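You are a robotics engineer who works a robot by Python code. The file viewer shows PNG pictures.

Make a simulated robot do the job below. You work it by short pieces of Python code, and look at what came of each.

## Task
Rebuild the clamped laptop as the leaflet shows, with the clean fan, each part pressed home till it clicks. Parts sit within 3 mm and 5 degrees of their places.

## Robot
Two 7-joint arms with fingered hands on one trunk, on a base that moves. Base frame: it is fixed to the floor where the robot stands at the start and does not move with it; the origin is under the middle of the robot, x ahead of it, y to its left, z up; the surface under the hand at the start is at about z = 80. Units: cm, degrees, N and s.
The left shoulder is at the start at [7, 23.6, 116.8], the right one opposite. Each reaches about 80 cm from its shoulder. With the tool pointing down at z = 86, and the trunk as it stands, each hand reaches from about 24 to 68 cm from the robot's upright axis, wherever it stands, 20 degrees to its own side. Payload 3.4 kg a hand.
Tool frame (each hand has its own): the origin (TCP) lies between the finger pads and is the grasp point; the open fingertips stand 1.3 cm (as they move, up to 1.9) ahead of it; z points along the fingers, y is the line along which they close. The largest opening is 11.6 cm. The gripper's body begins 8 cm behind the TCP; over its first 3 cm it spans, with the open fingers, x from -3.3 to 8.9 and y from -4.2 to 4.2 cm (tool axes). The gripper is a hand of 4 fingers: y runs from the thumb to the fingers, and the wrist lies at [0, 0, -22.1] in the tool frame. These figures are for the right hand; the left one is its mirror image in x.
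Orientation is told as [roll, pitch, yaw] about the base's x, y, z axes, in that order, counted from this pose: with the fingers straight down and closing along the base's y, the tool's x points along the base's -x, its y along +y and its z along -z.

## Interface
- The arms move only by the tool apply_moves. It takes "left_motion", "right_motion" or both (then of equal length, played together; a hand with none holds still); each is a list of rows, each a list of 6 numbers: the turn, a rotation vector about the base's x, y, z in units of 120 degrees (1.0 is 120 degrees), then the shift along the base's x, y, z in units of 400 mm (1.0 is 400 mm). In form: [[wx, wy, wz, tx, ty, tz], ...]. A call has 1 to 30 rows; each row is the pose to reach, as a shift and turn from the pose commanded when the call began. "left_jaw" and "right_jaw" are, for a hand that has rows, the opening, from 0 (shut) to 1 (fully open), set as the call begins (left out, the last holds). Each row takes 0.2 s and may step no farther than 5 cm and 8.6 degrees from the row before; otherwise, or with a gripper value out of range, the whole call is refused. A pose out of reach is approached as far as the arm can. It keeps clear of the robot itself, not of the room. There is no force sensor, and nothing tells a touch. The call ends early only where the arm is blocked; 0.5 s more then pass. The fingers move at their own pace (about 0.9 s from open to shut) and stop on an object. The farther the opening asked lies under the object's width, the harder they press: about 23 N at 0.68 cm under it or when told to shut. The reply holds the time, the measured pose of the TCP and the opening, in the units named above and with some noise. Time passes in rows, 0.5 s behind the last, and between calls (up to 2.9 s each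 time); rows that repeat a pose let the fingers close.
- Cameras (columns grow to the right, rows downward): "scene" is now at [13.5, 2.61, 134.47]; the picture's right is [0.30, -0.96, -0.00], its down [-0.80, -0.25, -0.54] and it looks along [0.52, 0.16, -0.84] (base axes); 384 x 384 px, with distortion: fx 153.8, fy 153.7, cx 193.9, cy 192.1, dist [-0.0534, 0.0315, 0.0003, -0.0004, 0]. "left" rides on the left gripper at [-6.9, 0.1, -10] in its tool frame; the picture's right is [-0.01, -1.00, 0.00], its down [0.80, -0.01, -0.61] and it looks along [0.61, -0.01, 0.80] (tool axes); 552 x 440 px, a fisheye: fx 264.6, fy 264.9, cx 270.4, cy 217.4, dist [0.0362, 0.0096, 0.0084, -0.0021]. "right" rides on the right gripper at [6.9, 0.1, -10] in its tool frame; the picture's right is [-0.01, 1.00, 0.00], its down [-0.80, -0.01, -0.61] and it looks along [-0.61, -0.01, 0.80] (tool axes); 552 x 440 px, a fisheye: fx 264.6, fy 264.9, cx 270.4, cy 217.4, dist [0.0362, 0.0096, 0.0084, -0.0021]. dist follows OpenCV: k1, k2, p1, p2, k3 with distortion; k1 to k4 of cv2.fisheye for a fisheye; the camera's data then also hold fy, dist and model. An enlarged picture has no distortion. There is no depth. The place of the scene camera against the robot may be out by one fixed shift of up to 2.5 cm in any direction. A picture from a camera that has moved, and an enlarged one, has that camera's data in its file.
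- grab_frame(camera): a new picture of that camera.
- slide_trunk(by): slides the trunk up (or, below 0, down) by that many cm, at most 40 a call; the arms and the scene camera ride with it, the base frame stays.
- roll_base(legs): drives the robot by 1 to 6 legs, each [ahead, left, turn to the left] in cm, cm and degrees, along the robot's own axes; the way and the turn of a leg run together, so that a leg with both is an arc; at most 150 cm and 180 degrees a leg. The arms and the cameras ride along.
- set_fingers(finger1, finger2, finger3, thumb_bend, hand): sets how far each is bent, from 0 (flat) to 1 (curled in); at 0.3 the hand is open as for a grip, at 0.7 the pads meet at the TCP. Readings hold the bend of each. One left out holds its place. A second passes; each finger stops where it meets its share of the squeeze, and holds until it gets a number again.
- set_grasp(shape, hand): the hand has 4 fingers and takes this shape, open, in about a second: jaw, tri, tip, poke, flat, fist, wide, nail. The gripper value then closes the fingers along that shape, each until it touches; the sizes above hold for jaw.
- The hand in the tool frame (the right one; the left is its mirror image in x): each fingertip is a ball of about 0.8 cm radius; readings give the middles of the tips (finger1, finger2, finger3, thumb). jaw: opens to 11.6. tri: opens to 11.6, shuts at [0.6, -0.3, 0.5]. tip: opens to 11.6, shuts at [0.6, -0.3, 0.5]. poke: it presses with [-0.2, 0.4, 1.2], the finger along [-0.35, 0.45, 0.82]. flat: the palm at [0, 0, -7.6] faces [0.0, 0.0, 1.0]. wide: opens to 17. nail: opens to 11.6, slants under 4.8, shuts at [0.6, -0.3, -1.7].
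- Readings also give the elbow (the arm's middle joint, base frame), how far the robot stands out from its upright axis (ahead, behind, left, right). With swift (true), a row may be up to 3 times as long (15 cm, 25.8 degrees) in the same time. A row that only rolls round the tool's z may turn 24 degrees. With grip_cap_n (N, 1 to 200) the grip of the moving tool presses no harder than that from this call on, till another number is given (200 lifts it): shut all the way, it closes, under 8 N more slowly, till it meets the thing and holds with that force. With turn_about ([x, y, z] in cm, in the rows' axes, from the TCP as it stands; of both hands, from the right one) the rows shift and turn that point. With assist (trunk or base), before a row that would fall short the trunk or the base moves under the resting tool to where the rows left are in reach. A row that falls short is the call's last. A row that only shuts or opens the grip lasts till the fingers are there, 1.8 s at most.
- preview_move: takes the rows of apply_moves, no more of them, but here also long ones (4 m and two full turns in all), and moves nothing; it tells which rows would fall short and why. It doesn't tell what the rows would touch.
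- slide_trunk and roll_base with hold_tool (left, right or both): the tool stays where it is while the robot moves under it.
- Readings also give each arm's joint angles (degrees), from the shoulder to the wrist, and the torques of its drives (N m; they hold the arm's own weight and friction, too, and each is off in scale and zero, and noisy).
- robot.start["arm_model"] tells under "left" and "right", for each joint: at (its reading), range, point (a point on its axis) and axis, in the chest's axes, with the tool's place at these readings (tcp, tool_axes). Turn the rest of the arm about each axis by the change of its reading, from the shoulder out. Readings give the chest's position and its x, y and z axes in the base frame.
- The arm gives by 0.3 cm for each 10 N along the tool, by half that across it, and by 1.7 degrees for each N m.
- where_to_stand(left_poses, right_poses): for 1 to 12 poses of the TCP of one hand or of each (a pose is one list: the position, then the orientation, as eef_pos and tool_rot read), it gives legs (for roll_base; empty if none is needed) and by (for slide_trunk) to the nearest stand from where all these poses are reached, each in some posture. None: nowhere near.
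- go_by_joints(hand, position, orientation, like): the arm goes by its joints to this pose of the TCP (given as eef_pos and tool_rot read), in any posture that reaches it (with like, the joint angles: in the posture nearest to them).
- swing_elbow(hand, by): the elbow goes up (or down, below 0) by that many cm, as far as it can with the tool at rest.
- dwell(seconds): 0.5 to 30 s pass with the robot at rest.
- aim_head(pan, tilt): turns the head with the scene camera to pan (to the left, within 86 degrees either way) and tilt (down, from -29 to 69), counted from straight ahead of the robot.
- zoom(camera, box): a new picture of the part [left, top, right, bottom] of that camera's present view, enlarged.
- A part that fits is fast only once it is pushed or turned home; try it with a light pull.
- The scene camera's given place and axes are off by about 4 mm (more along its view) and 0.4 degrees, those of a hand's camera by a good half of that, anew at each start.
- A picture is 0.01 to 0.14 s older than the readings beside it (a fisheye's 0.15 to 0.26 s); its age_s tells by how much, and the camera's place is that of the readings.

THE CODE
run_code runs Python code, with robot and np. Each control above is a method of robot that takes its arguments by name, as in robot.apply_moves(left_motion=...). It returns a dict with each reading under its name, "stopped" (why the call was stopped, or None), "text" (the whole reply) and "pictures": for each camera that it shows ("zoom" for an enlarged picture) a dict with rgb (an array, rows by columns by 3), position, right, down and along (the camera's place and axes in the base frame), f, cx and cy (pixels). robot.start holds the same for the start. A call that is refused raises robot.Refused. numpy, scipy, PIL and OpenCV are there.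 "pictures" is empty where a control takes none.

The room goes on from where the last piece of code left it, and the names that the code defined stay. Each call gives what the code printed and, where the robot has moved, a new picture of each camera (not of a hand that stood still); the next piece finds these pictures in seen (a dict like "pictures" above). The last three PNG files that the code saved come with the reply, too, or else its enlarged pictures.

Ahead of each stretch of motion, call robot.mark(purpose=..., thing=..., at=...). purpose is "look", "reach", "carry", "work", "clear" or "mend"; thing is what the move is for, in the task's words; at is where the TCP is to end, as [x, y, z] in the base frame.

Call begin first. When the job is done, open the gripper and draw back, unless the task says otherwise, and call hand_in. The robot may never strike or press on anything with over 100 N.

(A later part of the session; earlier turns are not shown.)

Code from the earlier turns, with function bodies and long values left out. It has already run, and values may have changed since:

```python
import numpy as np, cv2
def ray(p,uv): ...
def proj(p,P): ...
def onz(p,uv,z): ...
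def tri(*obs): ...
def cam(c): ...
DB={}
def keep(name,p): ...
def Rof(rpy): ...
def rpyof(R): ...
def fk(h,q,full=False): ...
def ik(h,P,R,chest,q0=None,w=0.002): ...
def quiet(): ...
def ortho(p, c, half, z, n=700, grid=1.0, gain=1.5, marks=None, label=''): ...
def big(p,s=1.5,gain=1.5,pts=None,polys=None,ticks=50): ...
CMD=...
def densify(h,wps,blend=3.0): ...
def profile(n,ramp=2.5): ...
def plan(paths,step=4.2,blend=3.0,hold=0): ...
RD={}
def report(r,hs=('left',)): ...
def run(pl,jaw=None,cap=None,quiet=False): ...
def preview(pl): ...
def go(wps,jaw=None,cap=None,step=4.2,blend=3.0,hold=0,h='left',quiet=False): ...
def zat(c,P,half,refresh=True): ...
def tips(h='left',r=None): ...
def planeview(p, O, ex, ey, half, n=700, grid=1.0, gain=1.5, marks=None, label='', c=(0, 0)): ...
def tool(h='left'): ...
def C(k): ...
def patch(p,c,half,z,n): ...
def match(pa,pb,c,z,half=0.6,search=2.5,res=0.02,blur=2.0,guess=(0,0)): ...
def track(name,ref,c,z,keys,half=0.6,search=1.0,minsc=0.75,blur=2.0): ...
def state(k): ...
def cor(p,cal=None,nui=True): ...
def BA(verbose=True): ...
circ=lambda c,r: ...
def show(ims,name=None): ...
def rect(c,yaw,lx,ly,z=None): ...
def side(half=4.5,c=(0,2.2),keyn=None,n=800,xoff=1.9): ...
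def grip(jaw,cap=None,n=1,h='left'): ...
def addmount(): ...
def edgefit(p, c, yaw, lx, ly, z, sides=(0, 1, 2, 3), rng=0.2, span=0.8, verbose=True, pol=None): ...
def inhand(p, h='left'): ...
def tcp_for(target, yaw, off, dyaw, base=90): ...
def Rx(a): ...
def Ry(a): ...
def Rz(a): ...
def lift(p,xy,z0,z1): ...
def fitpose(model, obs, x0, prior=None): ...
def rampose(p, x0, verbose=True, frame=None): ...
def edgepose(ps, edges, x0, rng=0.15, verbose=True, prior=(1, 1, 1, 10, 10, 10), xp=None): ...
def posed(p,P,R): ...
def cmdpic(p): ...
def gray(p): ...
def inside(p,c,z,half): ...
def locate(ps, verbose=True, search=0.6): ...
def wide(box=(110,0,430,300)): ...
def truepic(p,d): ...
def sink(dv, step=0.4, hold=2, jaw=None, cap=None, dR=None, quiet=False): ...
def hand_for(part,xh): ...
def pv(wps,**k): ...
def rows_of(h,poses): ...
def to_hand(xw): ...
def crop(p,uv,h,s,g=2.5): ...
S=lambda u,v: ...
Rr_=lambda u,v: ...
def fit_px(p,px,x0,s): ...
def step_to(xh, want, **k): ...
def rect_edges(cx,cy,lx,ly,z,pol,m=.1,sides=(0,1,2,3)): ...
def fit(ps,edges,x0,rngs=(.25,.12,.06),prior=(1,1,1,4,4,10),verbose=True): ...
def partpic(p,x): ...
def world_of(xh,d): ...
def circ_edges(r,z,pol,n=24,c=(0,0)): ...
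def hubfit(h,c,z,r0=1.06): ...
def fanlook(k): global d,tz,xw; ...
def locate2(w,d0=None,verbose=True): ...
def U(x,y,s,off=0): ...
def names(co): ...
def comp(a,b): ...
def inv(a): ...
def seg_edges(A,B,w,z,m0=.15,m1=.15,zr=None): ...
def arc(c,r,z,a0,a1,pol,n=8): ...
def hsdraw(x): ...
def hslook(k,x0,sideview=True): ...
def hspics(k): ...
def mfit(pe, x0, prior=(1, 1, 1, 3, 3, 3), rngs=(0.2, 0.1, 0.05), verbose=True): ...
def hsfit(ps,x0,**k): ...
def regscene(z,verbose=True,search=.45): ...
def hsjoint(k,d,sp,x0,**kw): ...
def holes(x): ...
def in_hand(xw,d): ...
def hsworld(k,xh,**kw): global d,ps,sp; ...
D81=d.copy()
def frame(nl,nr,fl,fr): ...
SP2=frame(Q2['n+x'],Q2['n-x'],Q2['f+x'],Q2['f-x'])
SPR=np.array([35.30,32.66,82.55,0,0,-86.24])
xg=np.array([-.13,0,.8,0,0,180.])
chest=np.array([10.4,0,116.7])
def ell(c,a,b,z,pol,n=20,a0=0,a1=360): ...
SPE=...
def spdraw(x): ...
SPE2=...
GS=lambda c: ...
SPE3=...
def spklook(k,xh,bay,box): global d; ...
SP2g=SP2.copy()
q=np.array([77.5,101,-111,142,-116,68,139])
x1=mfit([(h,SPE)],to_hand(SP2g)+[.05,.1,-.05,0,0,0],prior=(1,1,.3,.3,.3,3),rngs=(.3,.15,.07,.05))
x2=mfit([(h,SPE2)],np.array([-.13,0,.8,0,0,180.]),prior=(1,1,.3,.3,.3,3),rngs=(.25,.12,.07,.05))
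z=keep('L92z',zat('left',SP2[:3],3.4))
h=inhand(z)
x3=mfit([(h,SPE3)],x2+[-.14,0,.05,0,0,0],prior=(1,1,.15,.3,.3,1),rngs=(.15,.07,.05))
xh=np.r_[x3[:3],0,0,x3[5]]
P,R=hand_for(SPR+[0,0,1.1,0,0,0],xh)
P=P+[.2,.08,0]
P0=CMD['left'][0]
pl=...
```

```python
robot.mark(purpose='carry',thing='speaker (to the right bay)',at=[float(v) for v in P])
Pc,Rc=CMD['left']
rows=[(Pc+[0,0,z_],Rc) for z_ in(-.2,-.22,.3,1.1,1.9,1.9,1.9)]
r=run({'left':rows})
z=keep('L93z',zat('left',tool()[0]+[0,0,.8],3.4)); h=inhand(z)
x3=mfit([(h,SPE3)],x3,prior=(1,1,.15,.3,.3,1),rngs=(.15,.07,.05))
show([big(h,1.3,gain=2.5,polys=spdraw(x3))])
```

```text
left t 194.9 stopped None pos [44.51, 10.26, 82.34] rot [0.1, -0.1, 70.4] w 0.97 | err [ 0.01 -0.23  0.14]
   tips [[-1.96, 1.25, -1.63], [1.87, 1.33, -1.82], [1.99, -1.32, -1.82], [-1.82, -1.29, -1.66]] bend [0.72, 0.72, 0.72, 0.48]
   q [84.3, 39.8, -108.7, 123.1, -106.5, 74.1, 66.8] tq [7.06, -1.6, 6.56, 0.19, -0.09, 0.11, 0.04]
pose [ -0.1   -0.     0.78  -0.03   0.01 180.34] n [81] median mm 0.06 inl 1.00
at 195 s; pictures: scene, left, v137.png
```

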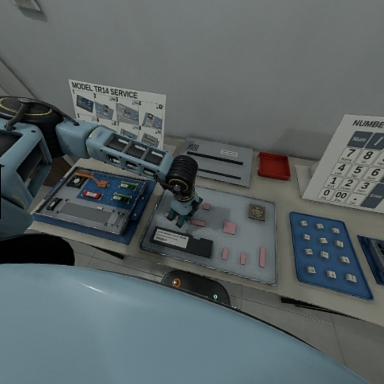

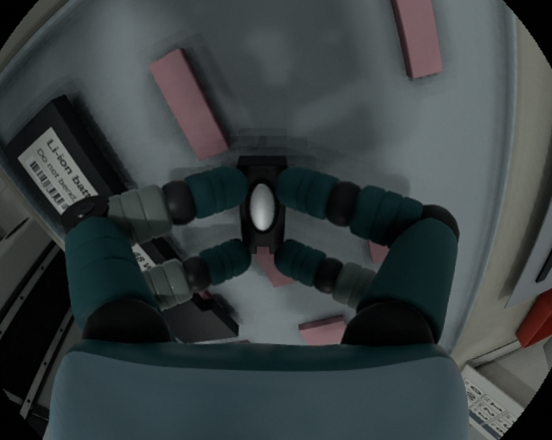

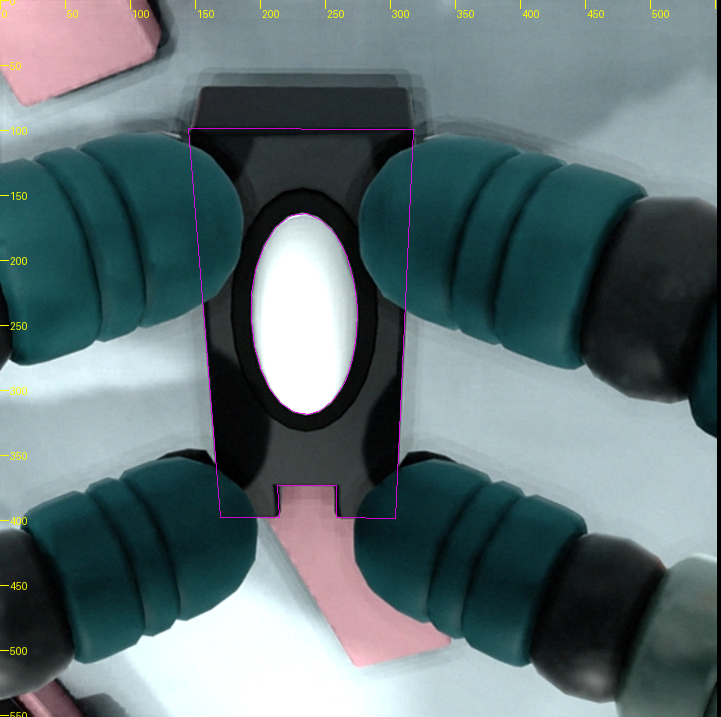

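```python
xh=np.r_[x3[:3],0,0,x3[5]]
P,R=hand_for(SPR+[0,0,.85,0,0,0],xh); P=P+[.2,.08,0]; print(P,rpyof(R))
P0=CMD['left'][0]
pl=plan({'left':[(P0+[-.5,3,2.8],[0,0,88]),(np.array([39.5,29,85.]),[0,0,167]),(P+[1.0,0,1.0],[0,0,181]),(P,R)]},step=3.9,blend=2.0,hold=3)
preview(pl)
robot.mark(purpose='carry',thing='speaker (to the right bay)',at=[float(v) for v in P])
r=run(pl)
x4,xw=spklook('L94',x3,SPR,(250,170,470,390))
```

```text
[35.49 32.84 82.62] [   0.      0.   -176.58]
22 rows: every row is in reach
left fingertips at the last pose, as now bent (base frame): [[33.6, 31.3, 84.4], [37.4, 31.5, 84.5], [37.2, 34.1, 84.5], [33.4, 33.9, 84.4]]
left t 199.4 stopped None pos [35.43, 32.71, 82.6] rot [0.3, 0.0, -176.5] w 0.91 | err [-0.06 -0.13 -0.02]
   tips [[-1.93, 1.3, -1.77], [1.84, 1.26, -1.75], [1.88, -1.28, -1.75], [-1.82, -1.29, -1.66]] bend [0.72, 0.72, 0.72, 0.48]
   q [80.6, 102.9, -112.1, 143.8, -114.8, 70.2, 138.3] tq [1.41, -0.34, 4.7, 0.63, -0.06, 0.18, 0.05]
pose [ -0.09  -0.05   0.67  -0.25  -0.   180.13] n [81] median mm 0.06 inl 1.00
TCP true-cmd [0.   0.16 0.05] yaw 0.43 n 21 inl 20
  total [-0.16 -0.02 -0.07  0.43]
speaker [ 35.39  32.74  83.21  -0.25  -0.   -86.01]
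at 199 s; pictures: scene, left, v138.png
```

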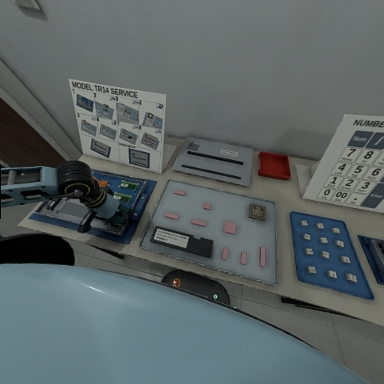

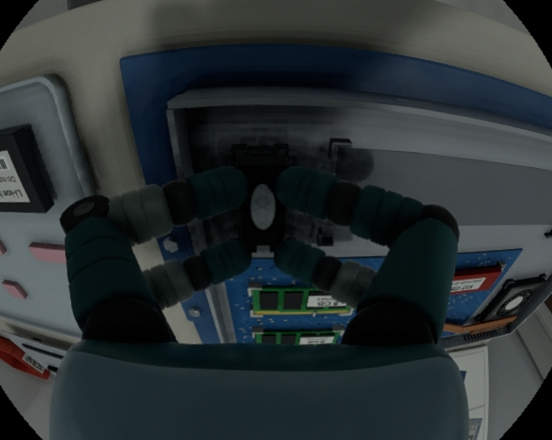

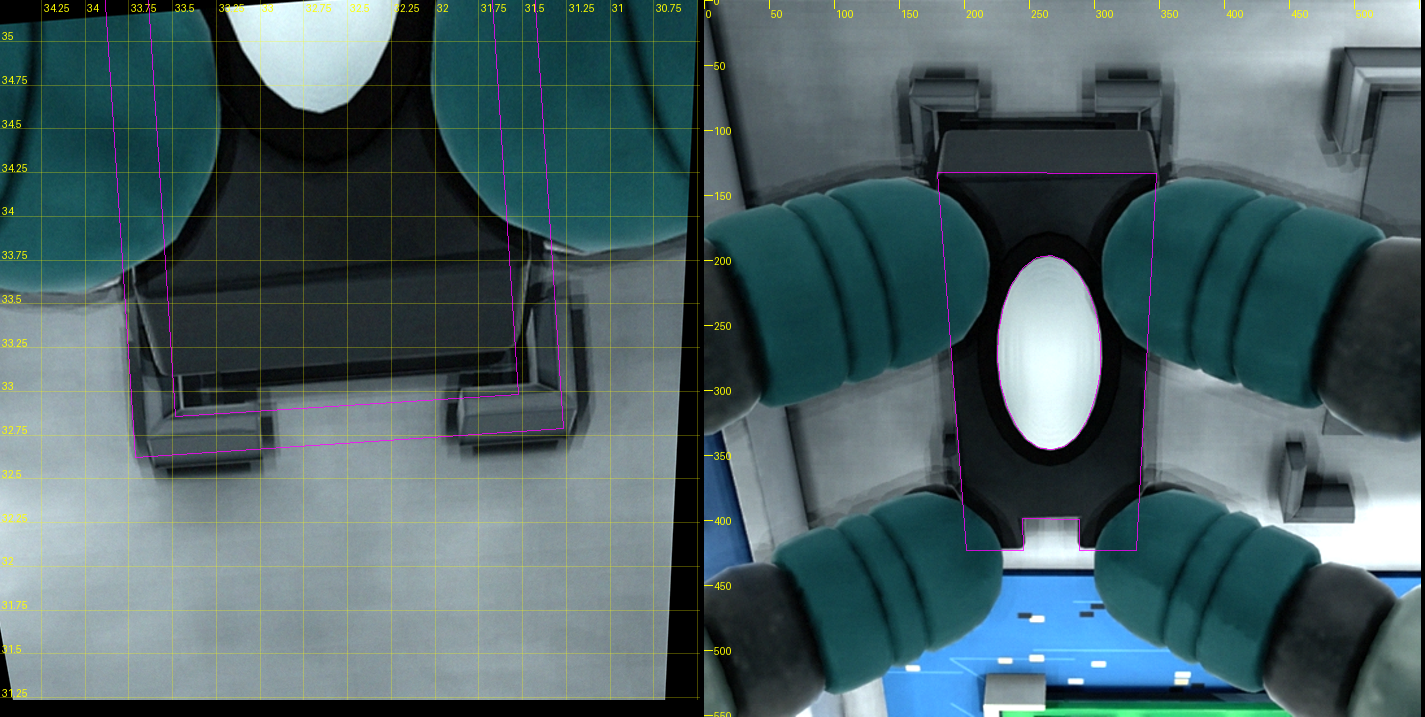

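```python
Pc=CMD['left'][0]
r=go([(Pc+[-.06,-.11,-.15],None),(Pc+[-.06,-.11,-.62],None)],step=.25,blend=.1,hold=2)
x5,xw=spklook('L95',x4,SPR,(250,170,470,390))
```

```text
left t 200.7 stopped None pos [35.32, 32.79, 82.28] rot [0.2, -0.1, -176.5] w 1.01 | err [-0.11  0.06  0.28]
   tips [[-1.93, 1.3, -1.77], [1.84, 1.26, -1.75], [1.88, -1.28, -1.75], [-1.9, -1.32, -1.82]] bend [0.72, 0.72, 0.72, 0.48]
   q [80.0, 102.3, -112.6, 143.4, -115.6, 69.5, 138.8] tq [1.18, 0.13, 3.29, 0.23, 0.0, 0.22, -0.02]
pose [ -0.1   -0.06   0.7   -0.31  -0.   180.28] n [81] median mm 0.05 inl 1.00
TCP true-cmd [-0.06  0.01 -0.1 ] yaw 0.46 n 22 inl 21
  total [-0.27  0.02  0.08  0.46]
speaker [ 35.23  32.65  82.77  -0.31  -0.   -85.83]
at 201 s; pictures: scene, left, v139.png
```

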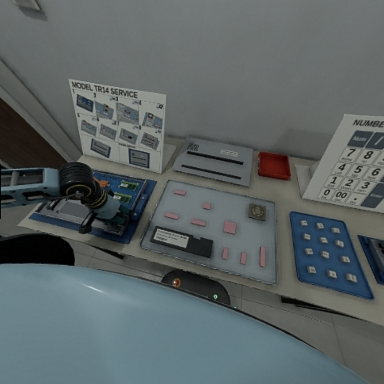

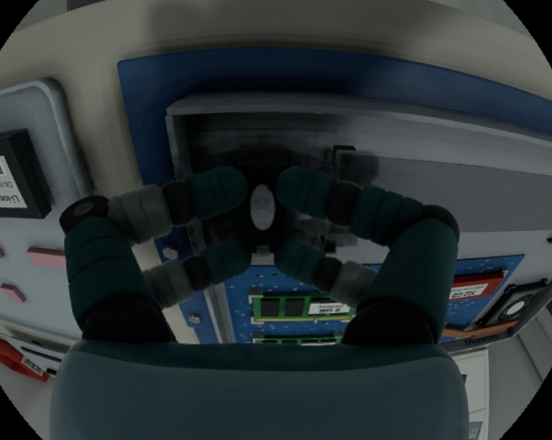

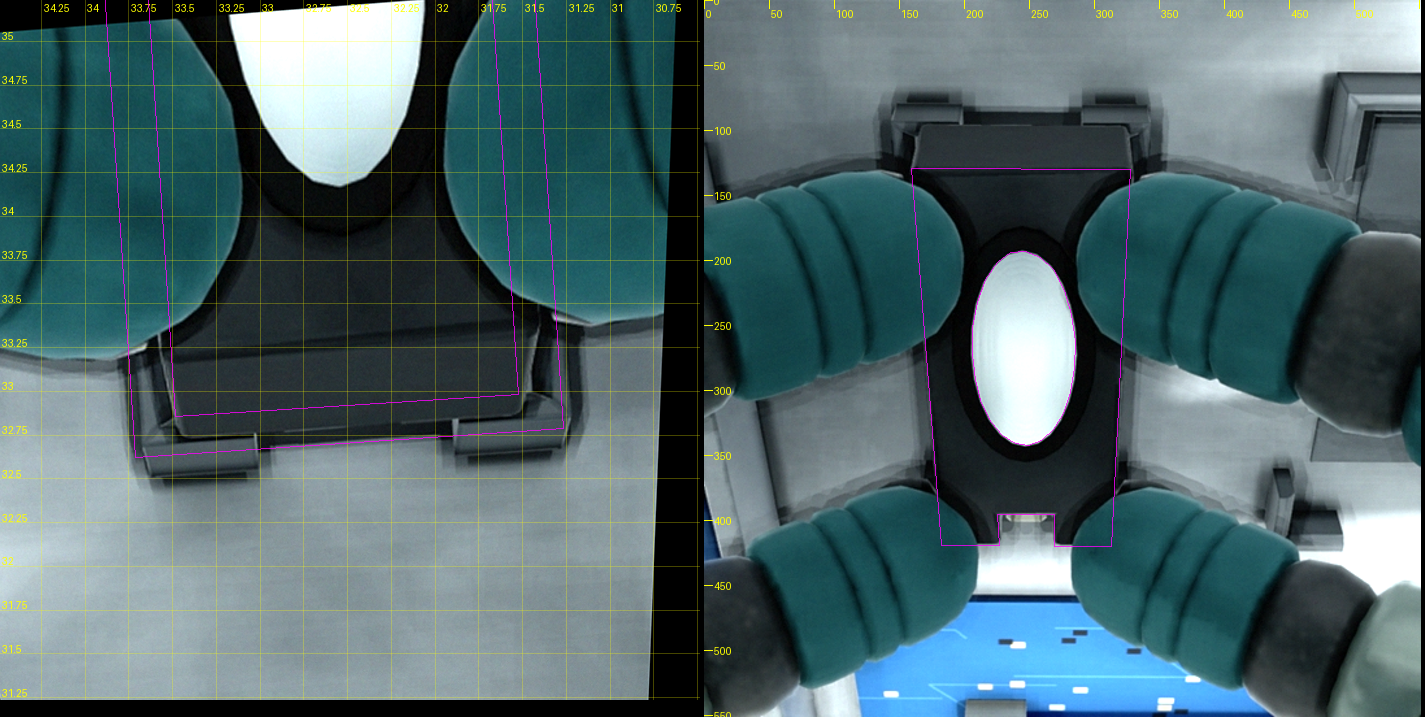

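```python
Pc=CMD['left'][0]
r=go([(Pc+[.16,0,-.02],None),(Pc+[.17,0,-.15],None)],step=.15,blend=.05,hold=2)
x5,xw=spklook('L96',x5,SPR,(250,170,470,390))
```

```text
left t 202.2 stopped None pos [35.5, 32.62, 82.1] rot [0.2, 0.0, -176.5] w 1.02 | err [-0.1  -0.11  0.25]
   tips [[-1.93, 1.3, -1.77], [1.84, 1.26, -1.75], [1.88, -1.28, -1.75], [-1.9, -1.32, -1.82]] bend [0.72, 0.72, 0.72, 0.48]
   q [79.9, 101.6, -112.8, 143.0, -115.9, 69.1, 139.3] tq [0.88, -0.21, 3.32, 1.17, 0.17, 0.11, 0.13]
pose [ -0.1   -0.07   0.7   -0.38  -0.01 180.32] n [81] median mm 0.05 inl 1.00
TCP true-cmd [-0.03  0.17 -0.14] yaw 0.49 n 23 inl 19
  total [-0.23  0.01  0.02  0.49]
speaker [ 35.44  32.65  82.56  -0.38  -0.01 -85.77]
at 202 s; pictures: scene, v140.png
```

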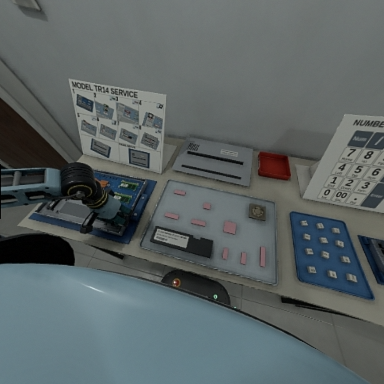

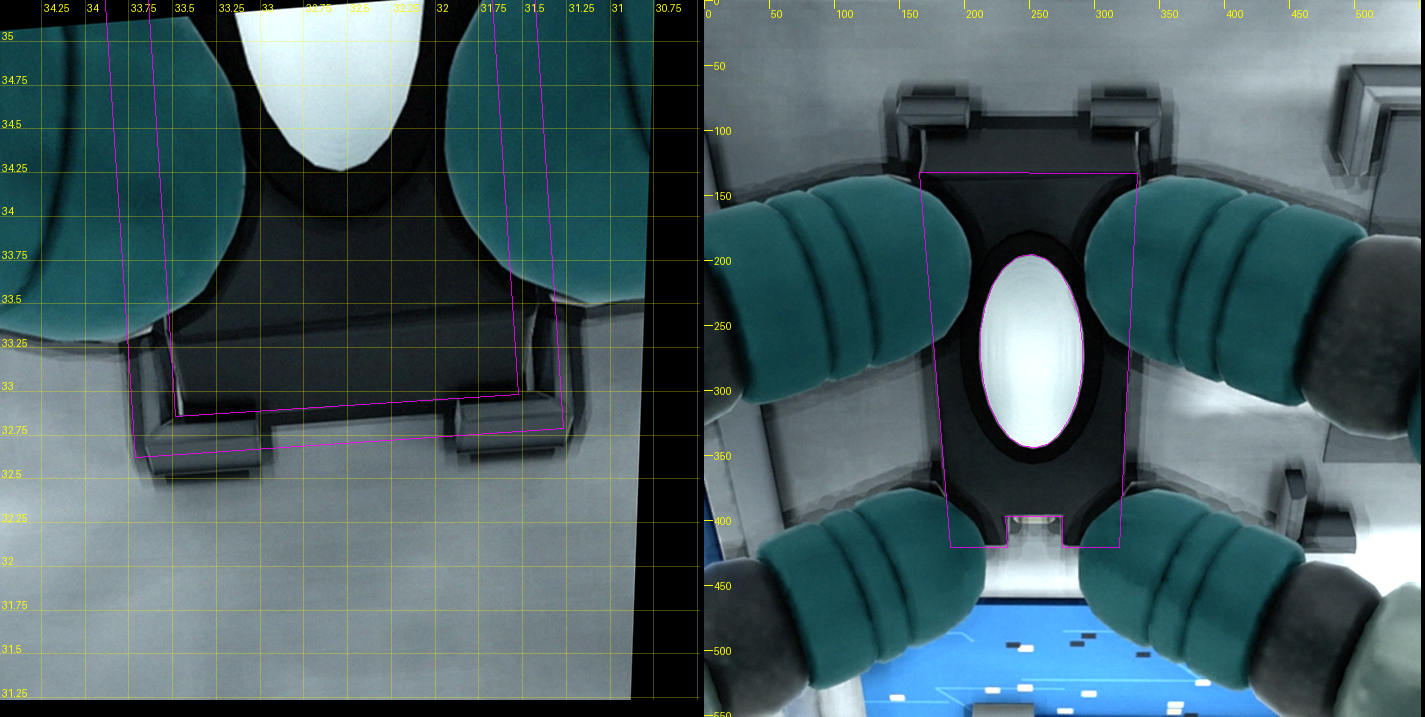

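```python
P=CMD['left'][0]+[-.03,0,-.8]
robot.mark(purpose='work',thing='right speaker (press home)',at=[float(v) for v in P])
r=go([(P,None)],step=.3,hold=2)
x6,xw=spklook('L97',x5+[0,0,.1,0,0,0],SPR,(250,170,470,390))
```

```text
left t 203.5 stopped None pos [35.45, 32.69, 81.83] rot [0.2, 0.1, -176.5] w 1.13 | err [-0.12 -0.04  0.78]
   tips [[-1.93, 1.3, -1.77], [1.94, 1.28, -1.79], [1.94, -1.27, -1.79], [-1.9, -1.32, -1.82]] bend [0.72, 0.72, 0.72, 0.48]
   q [79.5, 101.2, -112.9, 142.5, -116.2, 68.7, 139.3] tq [-1.03, -0.25, -1.48, 0.31, 0.53, -0.36, -0.05]
pose [ -0.1   -0.03   0.86  -0.34  -0.   180.27] n [81] median mm 0.02 inl 1.00
TCP true-cmd [-0.02  0.11 -0.03] yaw 0.31 n 21 inl 20
  total [-0.24  0.01  0.66  0.31]
speaker [ 35.37  32.65  82.56  -0.34  -0.   -86.  ]
at 204 s; pictures: scene, v141.png
```

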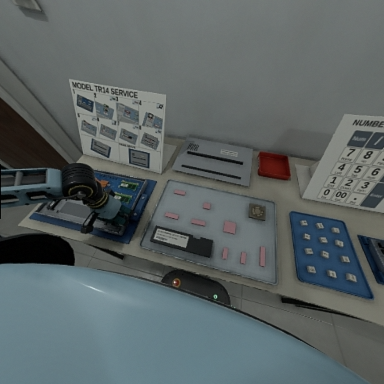

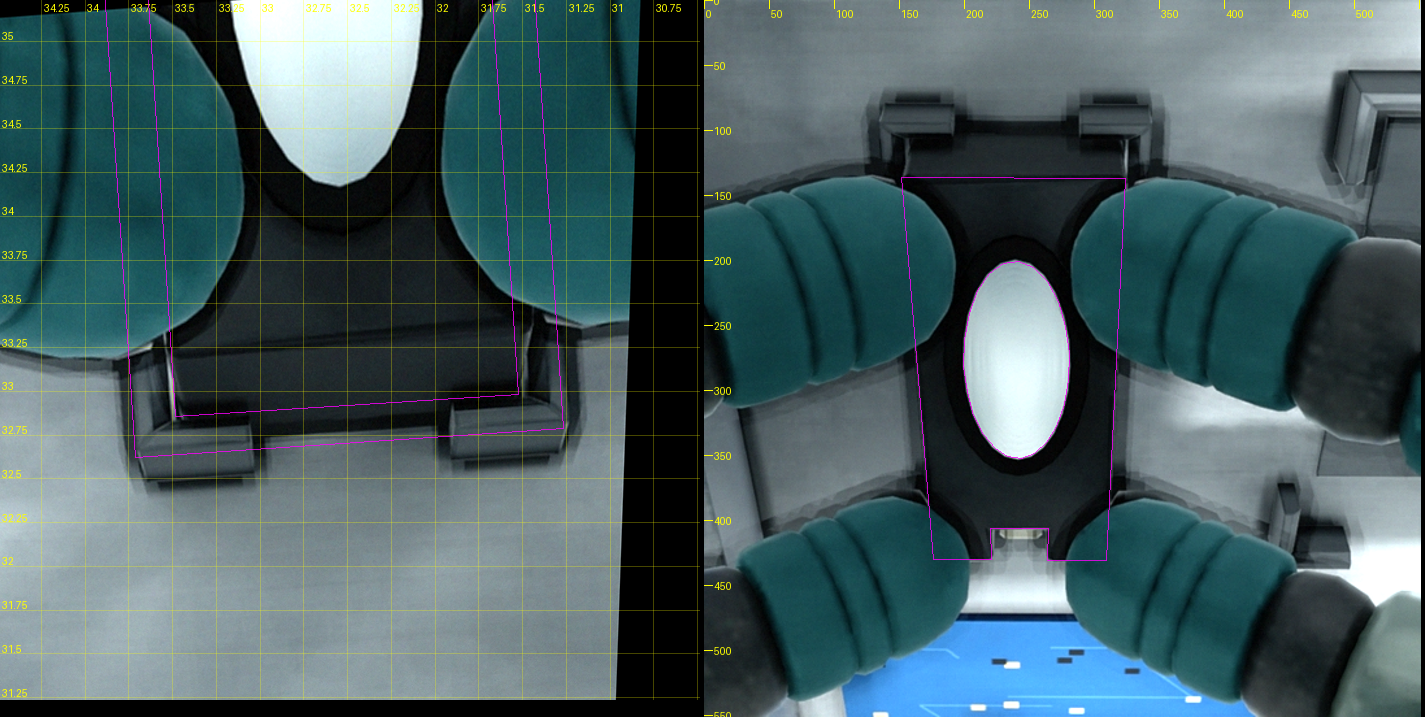

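```python
P=CMD['left'][0]+[0,0,1.7]
robot.mark(purpose='work',thing='right speaker (light pull to check the click)',at=[float(v) for v in P])
r=go([(P,None)],step=.5,hold=2)
z=keep('L98z',zat('left',tool()[0]+[0,0,-.3],3.6)); w=keep('L98',wide((250,170,470,390))); d=locate2(w); D98=d.copy()
show([big(DB['L89z'],1.3,gain=2.5),big(z,1.3,gain=2.5)])
zb=keep('L98_bay',zat('left',(34.2,39,81.6),5)); zb2=keep('L98_bay2',zat('left',(34.2,50,81.6),7,refresh=False)); zb3=keep('L98_bat',zat('left',(34.5,17,81.6),6,refresh=False))
zs=keep('S98_bat',zat('scene',(34.7,9,81.8),13)); zr=keep('R98_bat',zat('right',(34.7,7,81.8),9))
show([big(zs,2,gain=2),big(zr,1.4,gain=2)])
```

```text
left t 205.7 stopped None pos [35.48, 32.51, 82.83] rot [0.3, 0.0, -176.5] w 0.02 | err [-0.09 -0.22  0.08]
   tips [[-1.86, 0.72, -1.82], [1.9, 0.71, -1.84], [1.86, -0.61, -1.84], [-1.92, -0.59, -1.73]] bend [0.76, 0.76, 0.76, 0.55]
   q [80.0, 102.6, -111.0, 144.0, -114.4, 70.5, 138.7] tq [2.2, -0.31, 4.43, 0.52, 0.0, 0.11, 0.05]
TCP true-cmd [-0.07  0.23 -0.01] yaw 0.51 n 24 inl 22
  total [-0.26 -0.04 -0.02  0.51]
at 206 s; pictures: scene, left, v142.png, v143.png
```

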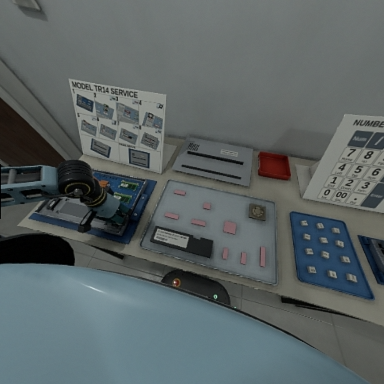

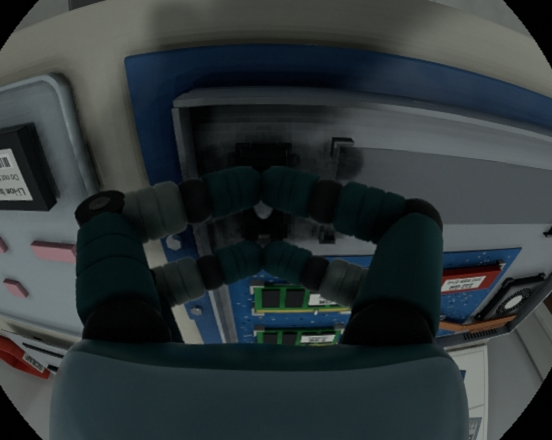

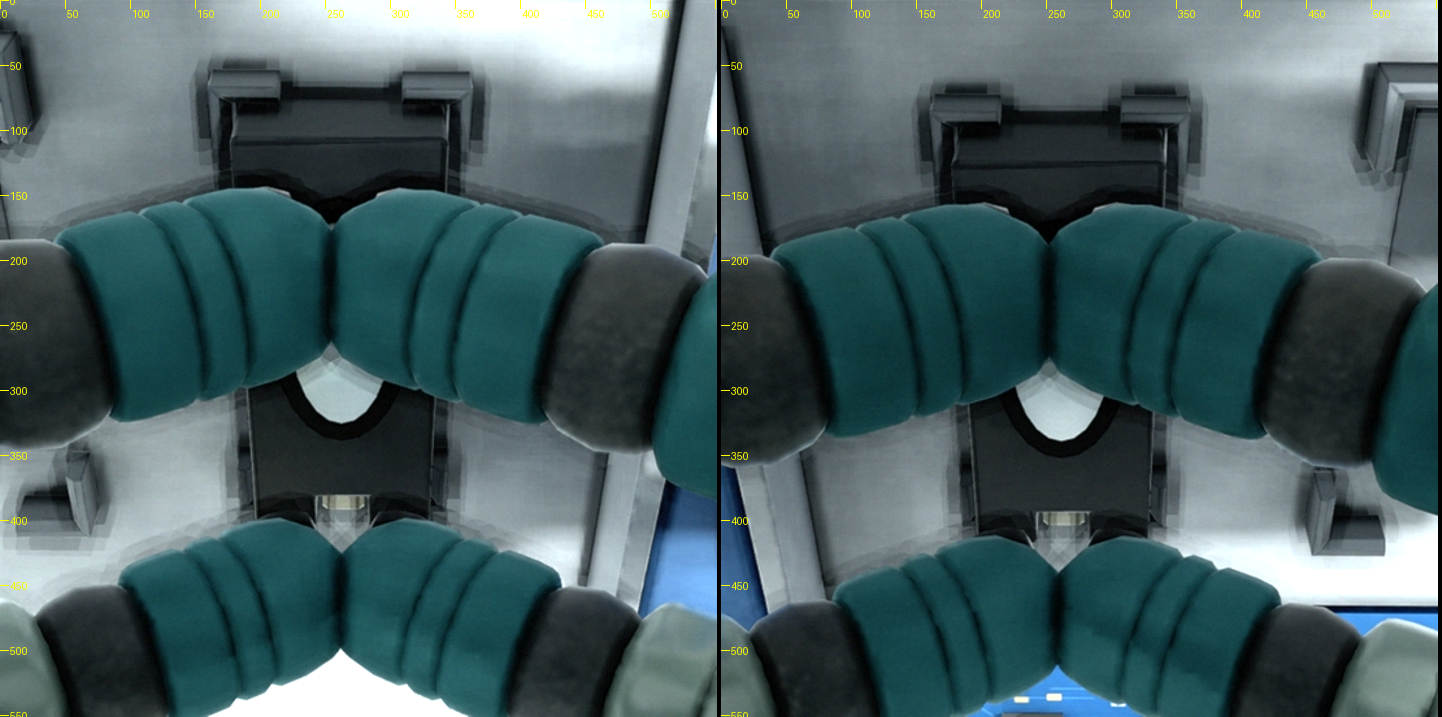

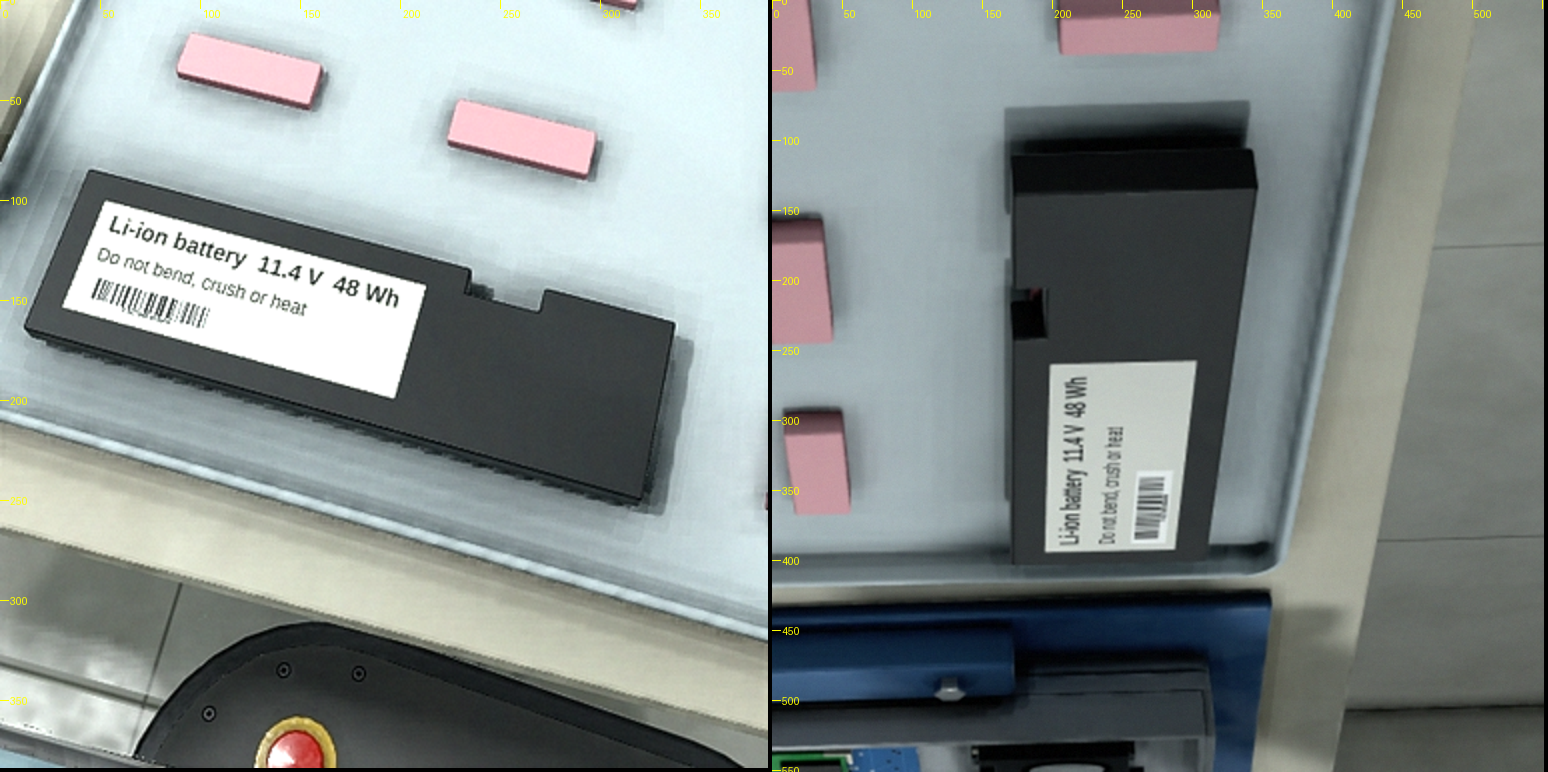

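```python
SB,RB=C('S98_bat'),C('R98_bat')
cb={'++':[(SB,U(91,170,2)),(RB,U(1013,563,1.4,772))],'+-':[(SB,U(676,323,2)),(RB,U(1014,194,1.4,772))],'--':[(SB,U(641,498,2)),(RB,U(1257,188,1.4,772))],'-+':[(SB,U(24,328,2)),(RB,U(1208,559,1.4,772))],
'l++':[(SB,U(104,201,2)),(RB,U(1045,552,1.4,772))],'l+-':[(SB,U(426,285,2)),(RB,U(1050,365,1.4,772))],'l--':[(SB,U(394,398,2)),(RB,U(1196,360,1.4,772))],'l-+':[(SB,U(62,308,2)),(RB,U(1174,549,1.4,772))]}
QB={k:tri(*o) for k,o in cb.items()}
for k,v in QB.items(): print(k,v)
zsb=keep('S98_bay',zat('scene',(34.2,46.5,81.6),14))
T98=truepic(DB['L98_bay2'],D98); T98a=truepic(DB['L98_bay'],D98)
show([ortho(SB,(34.7,9.2),11.5,81.88,n=900,gain=2),ortho(C('L0_bat'),(34.3,46),11.5,81.55,n=900)])
show([ortho(T98,(34.3,48),9,81.55,n=800,gain=2),ortho(C('S98_bay'),(34.3,46),11.5,81.55,n=800)])
```

```text
++ (array([37.25, 18.83, 81.63]), [0.046, 0.046])
+- (array([38.07, -1.14, 81.74]), [0.016, 0.016])
-- (array([32.66, -1.32, 81.75]), [0.034, 0.034])
-+ (array([31.79, 18.64, 81.65]), [0.068, 0.068])
l++ (array([36.38, 17.94, 81.7 ]), [0.033, 0.033])
l+- (array([36.85,  6.83, 81.78]), [0.033, 0.033])
l-- (array([33.24,  6.7 , 81.74]), [0.021, 0.021])
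l-+ (array([32.77, 17.76, 81.71]), [0.004, 0.004])
at 206 s; pictures: v144.png, v145.png
```

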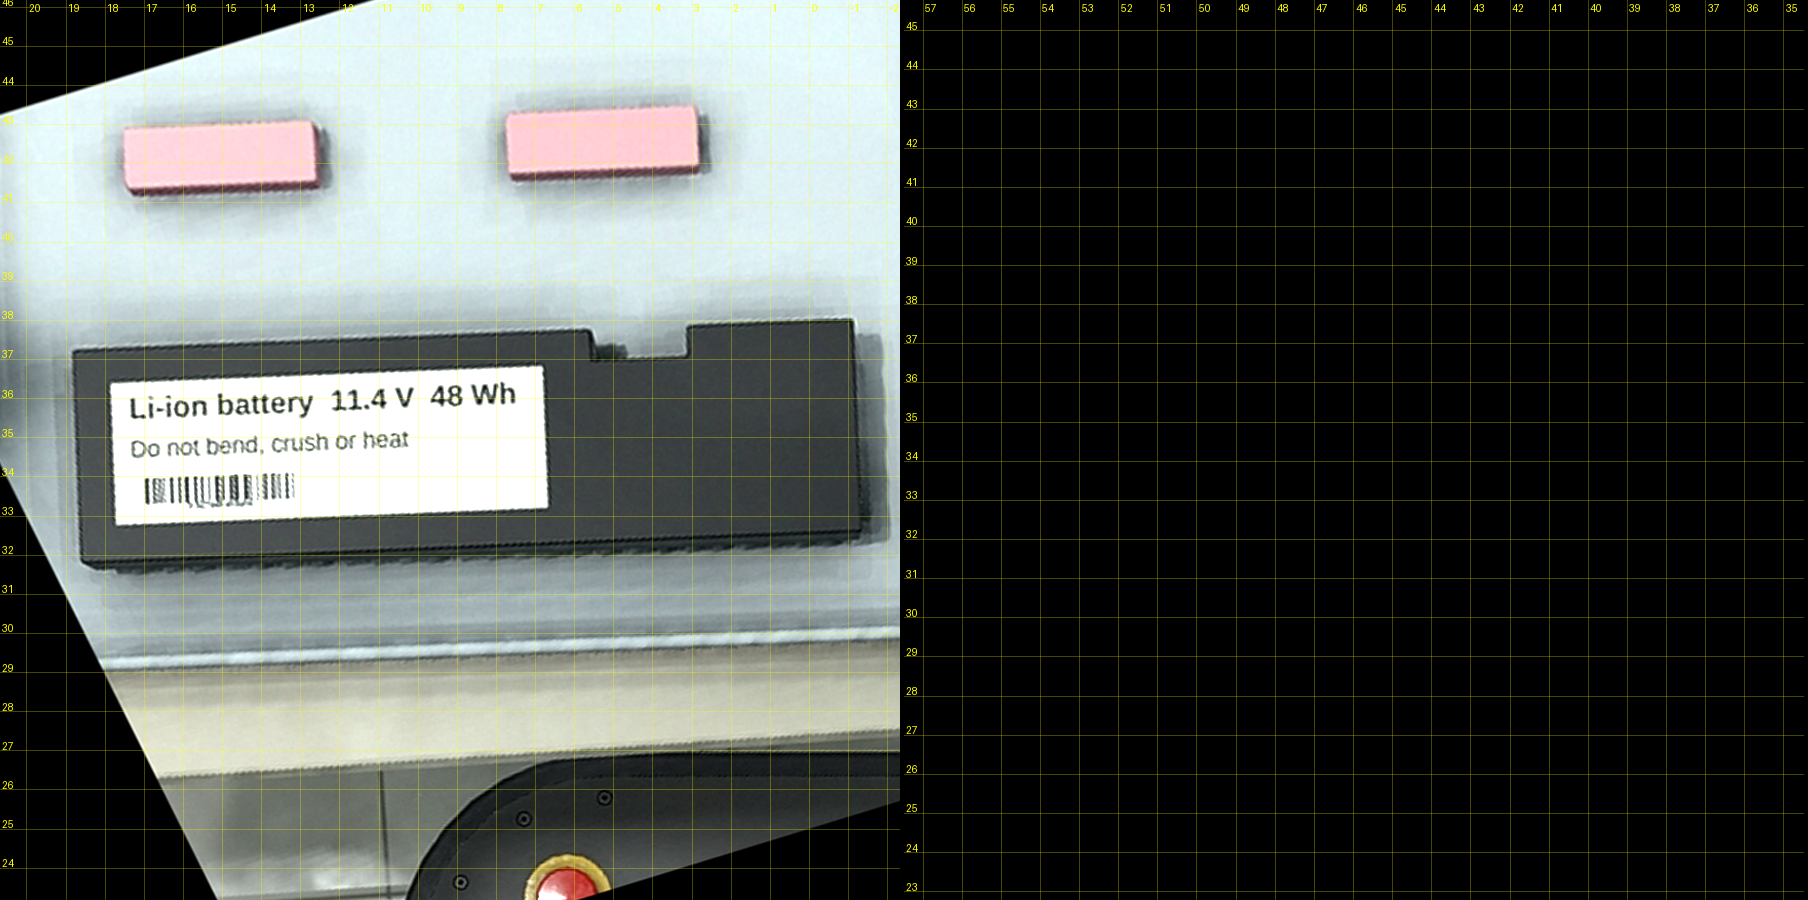

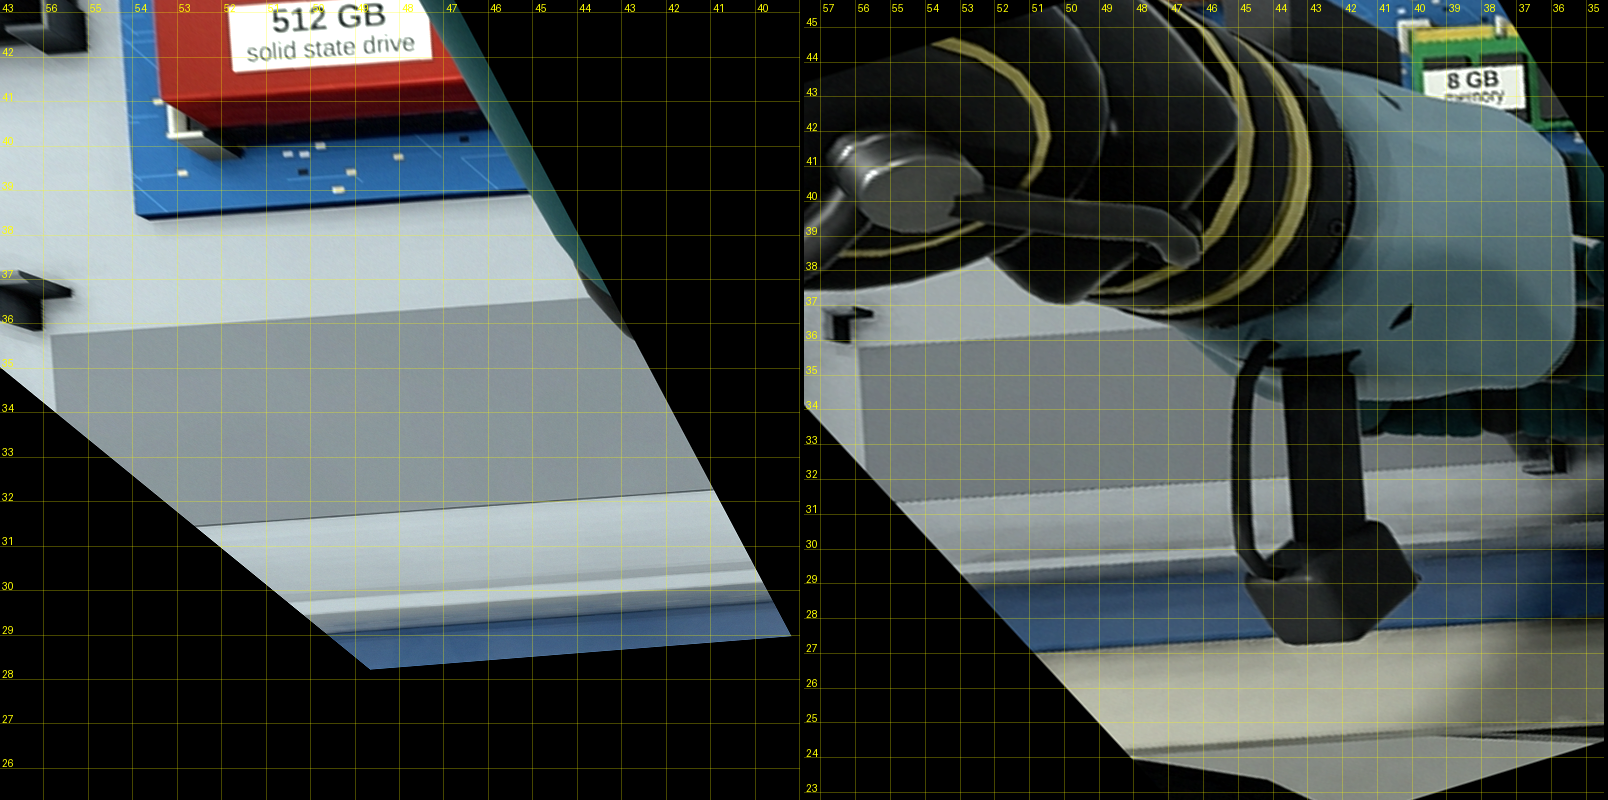

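```python
T85=posed(DB['L85z'],np.array([33.61,59.38,83.03])+[-.32-.05,.11-.1,-.13],Rz(.13)@Rof([0,0,-176.54]))
pR=C('L0_spkR'); T81=posed(DB['L81_spkL2'],np.array([47.84,50.93,82.33])+D81[:3],Rz(D81[3])@Rof([2.09,.79,69.63]))
B0=np.array([34.43,45.92,82.6,0,0,3.76])
GB=[rect(B0[:2],3.76,5.44,20,82.05),rect(B0[:2],3.76,5.92,20.48,82.05)]
show([ortho(pR,(35,36.5),3.6,82.05,n=600,grid=.5,marks=GB),ortho(C('S81_bayR'),(35,36.5),3.6,82.05,n=600,grid=.5,marks=GB),ortho(T98a,(35,36.5),3.6,82.05,n=600,grid=.5,marks=GB,gain=2.5)])
show([ortho(T81,(33.8,55.5),3.6,82.05,n=600,grid=.5,marks=GB),ortho(C('S81_bayL'),(33.8,55.5),3.6,82.05,n=600,grid=.5,marks=GB),ortho(T85,(33.8,55.5),3.6,82.05,n=600,grid=.5,marks=GB,gain=2.5)])
show([ortho(C('L0_cpu'),(36.5,42),3.6,81.9,n=600,grid=.5,marks=GB),ortho(C('S1_slots'),(34.5,46),11.5,81.9,n=900,marks=GB)])
```

```text
at 206 s; pictures: v146.png, v147.png, v148.png
```

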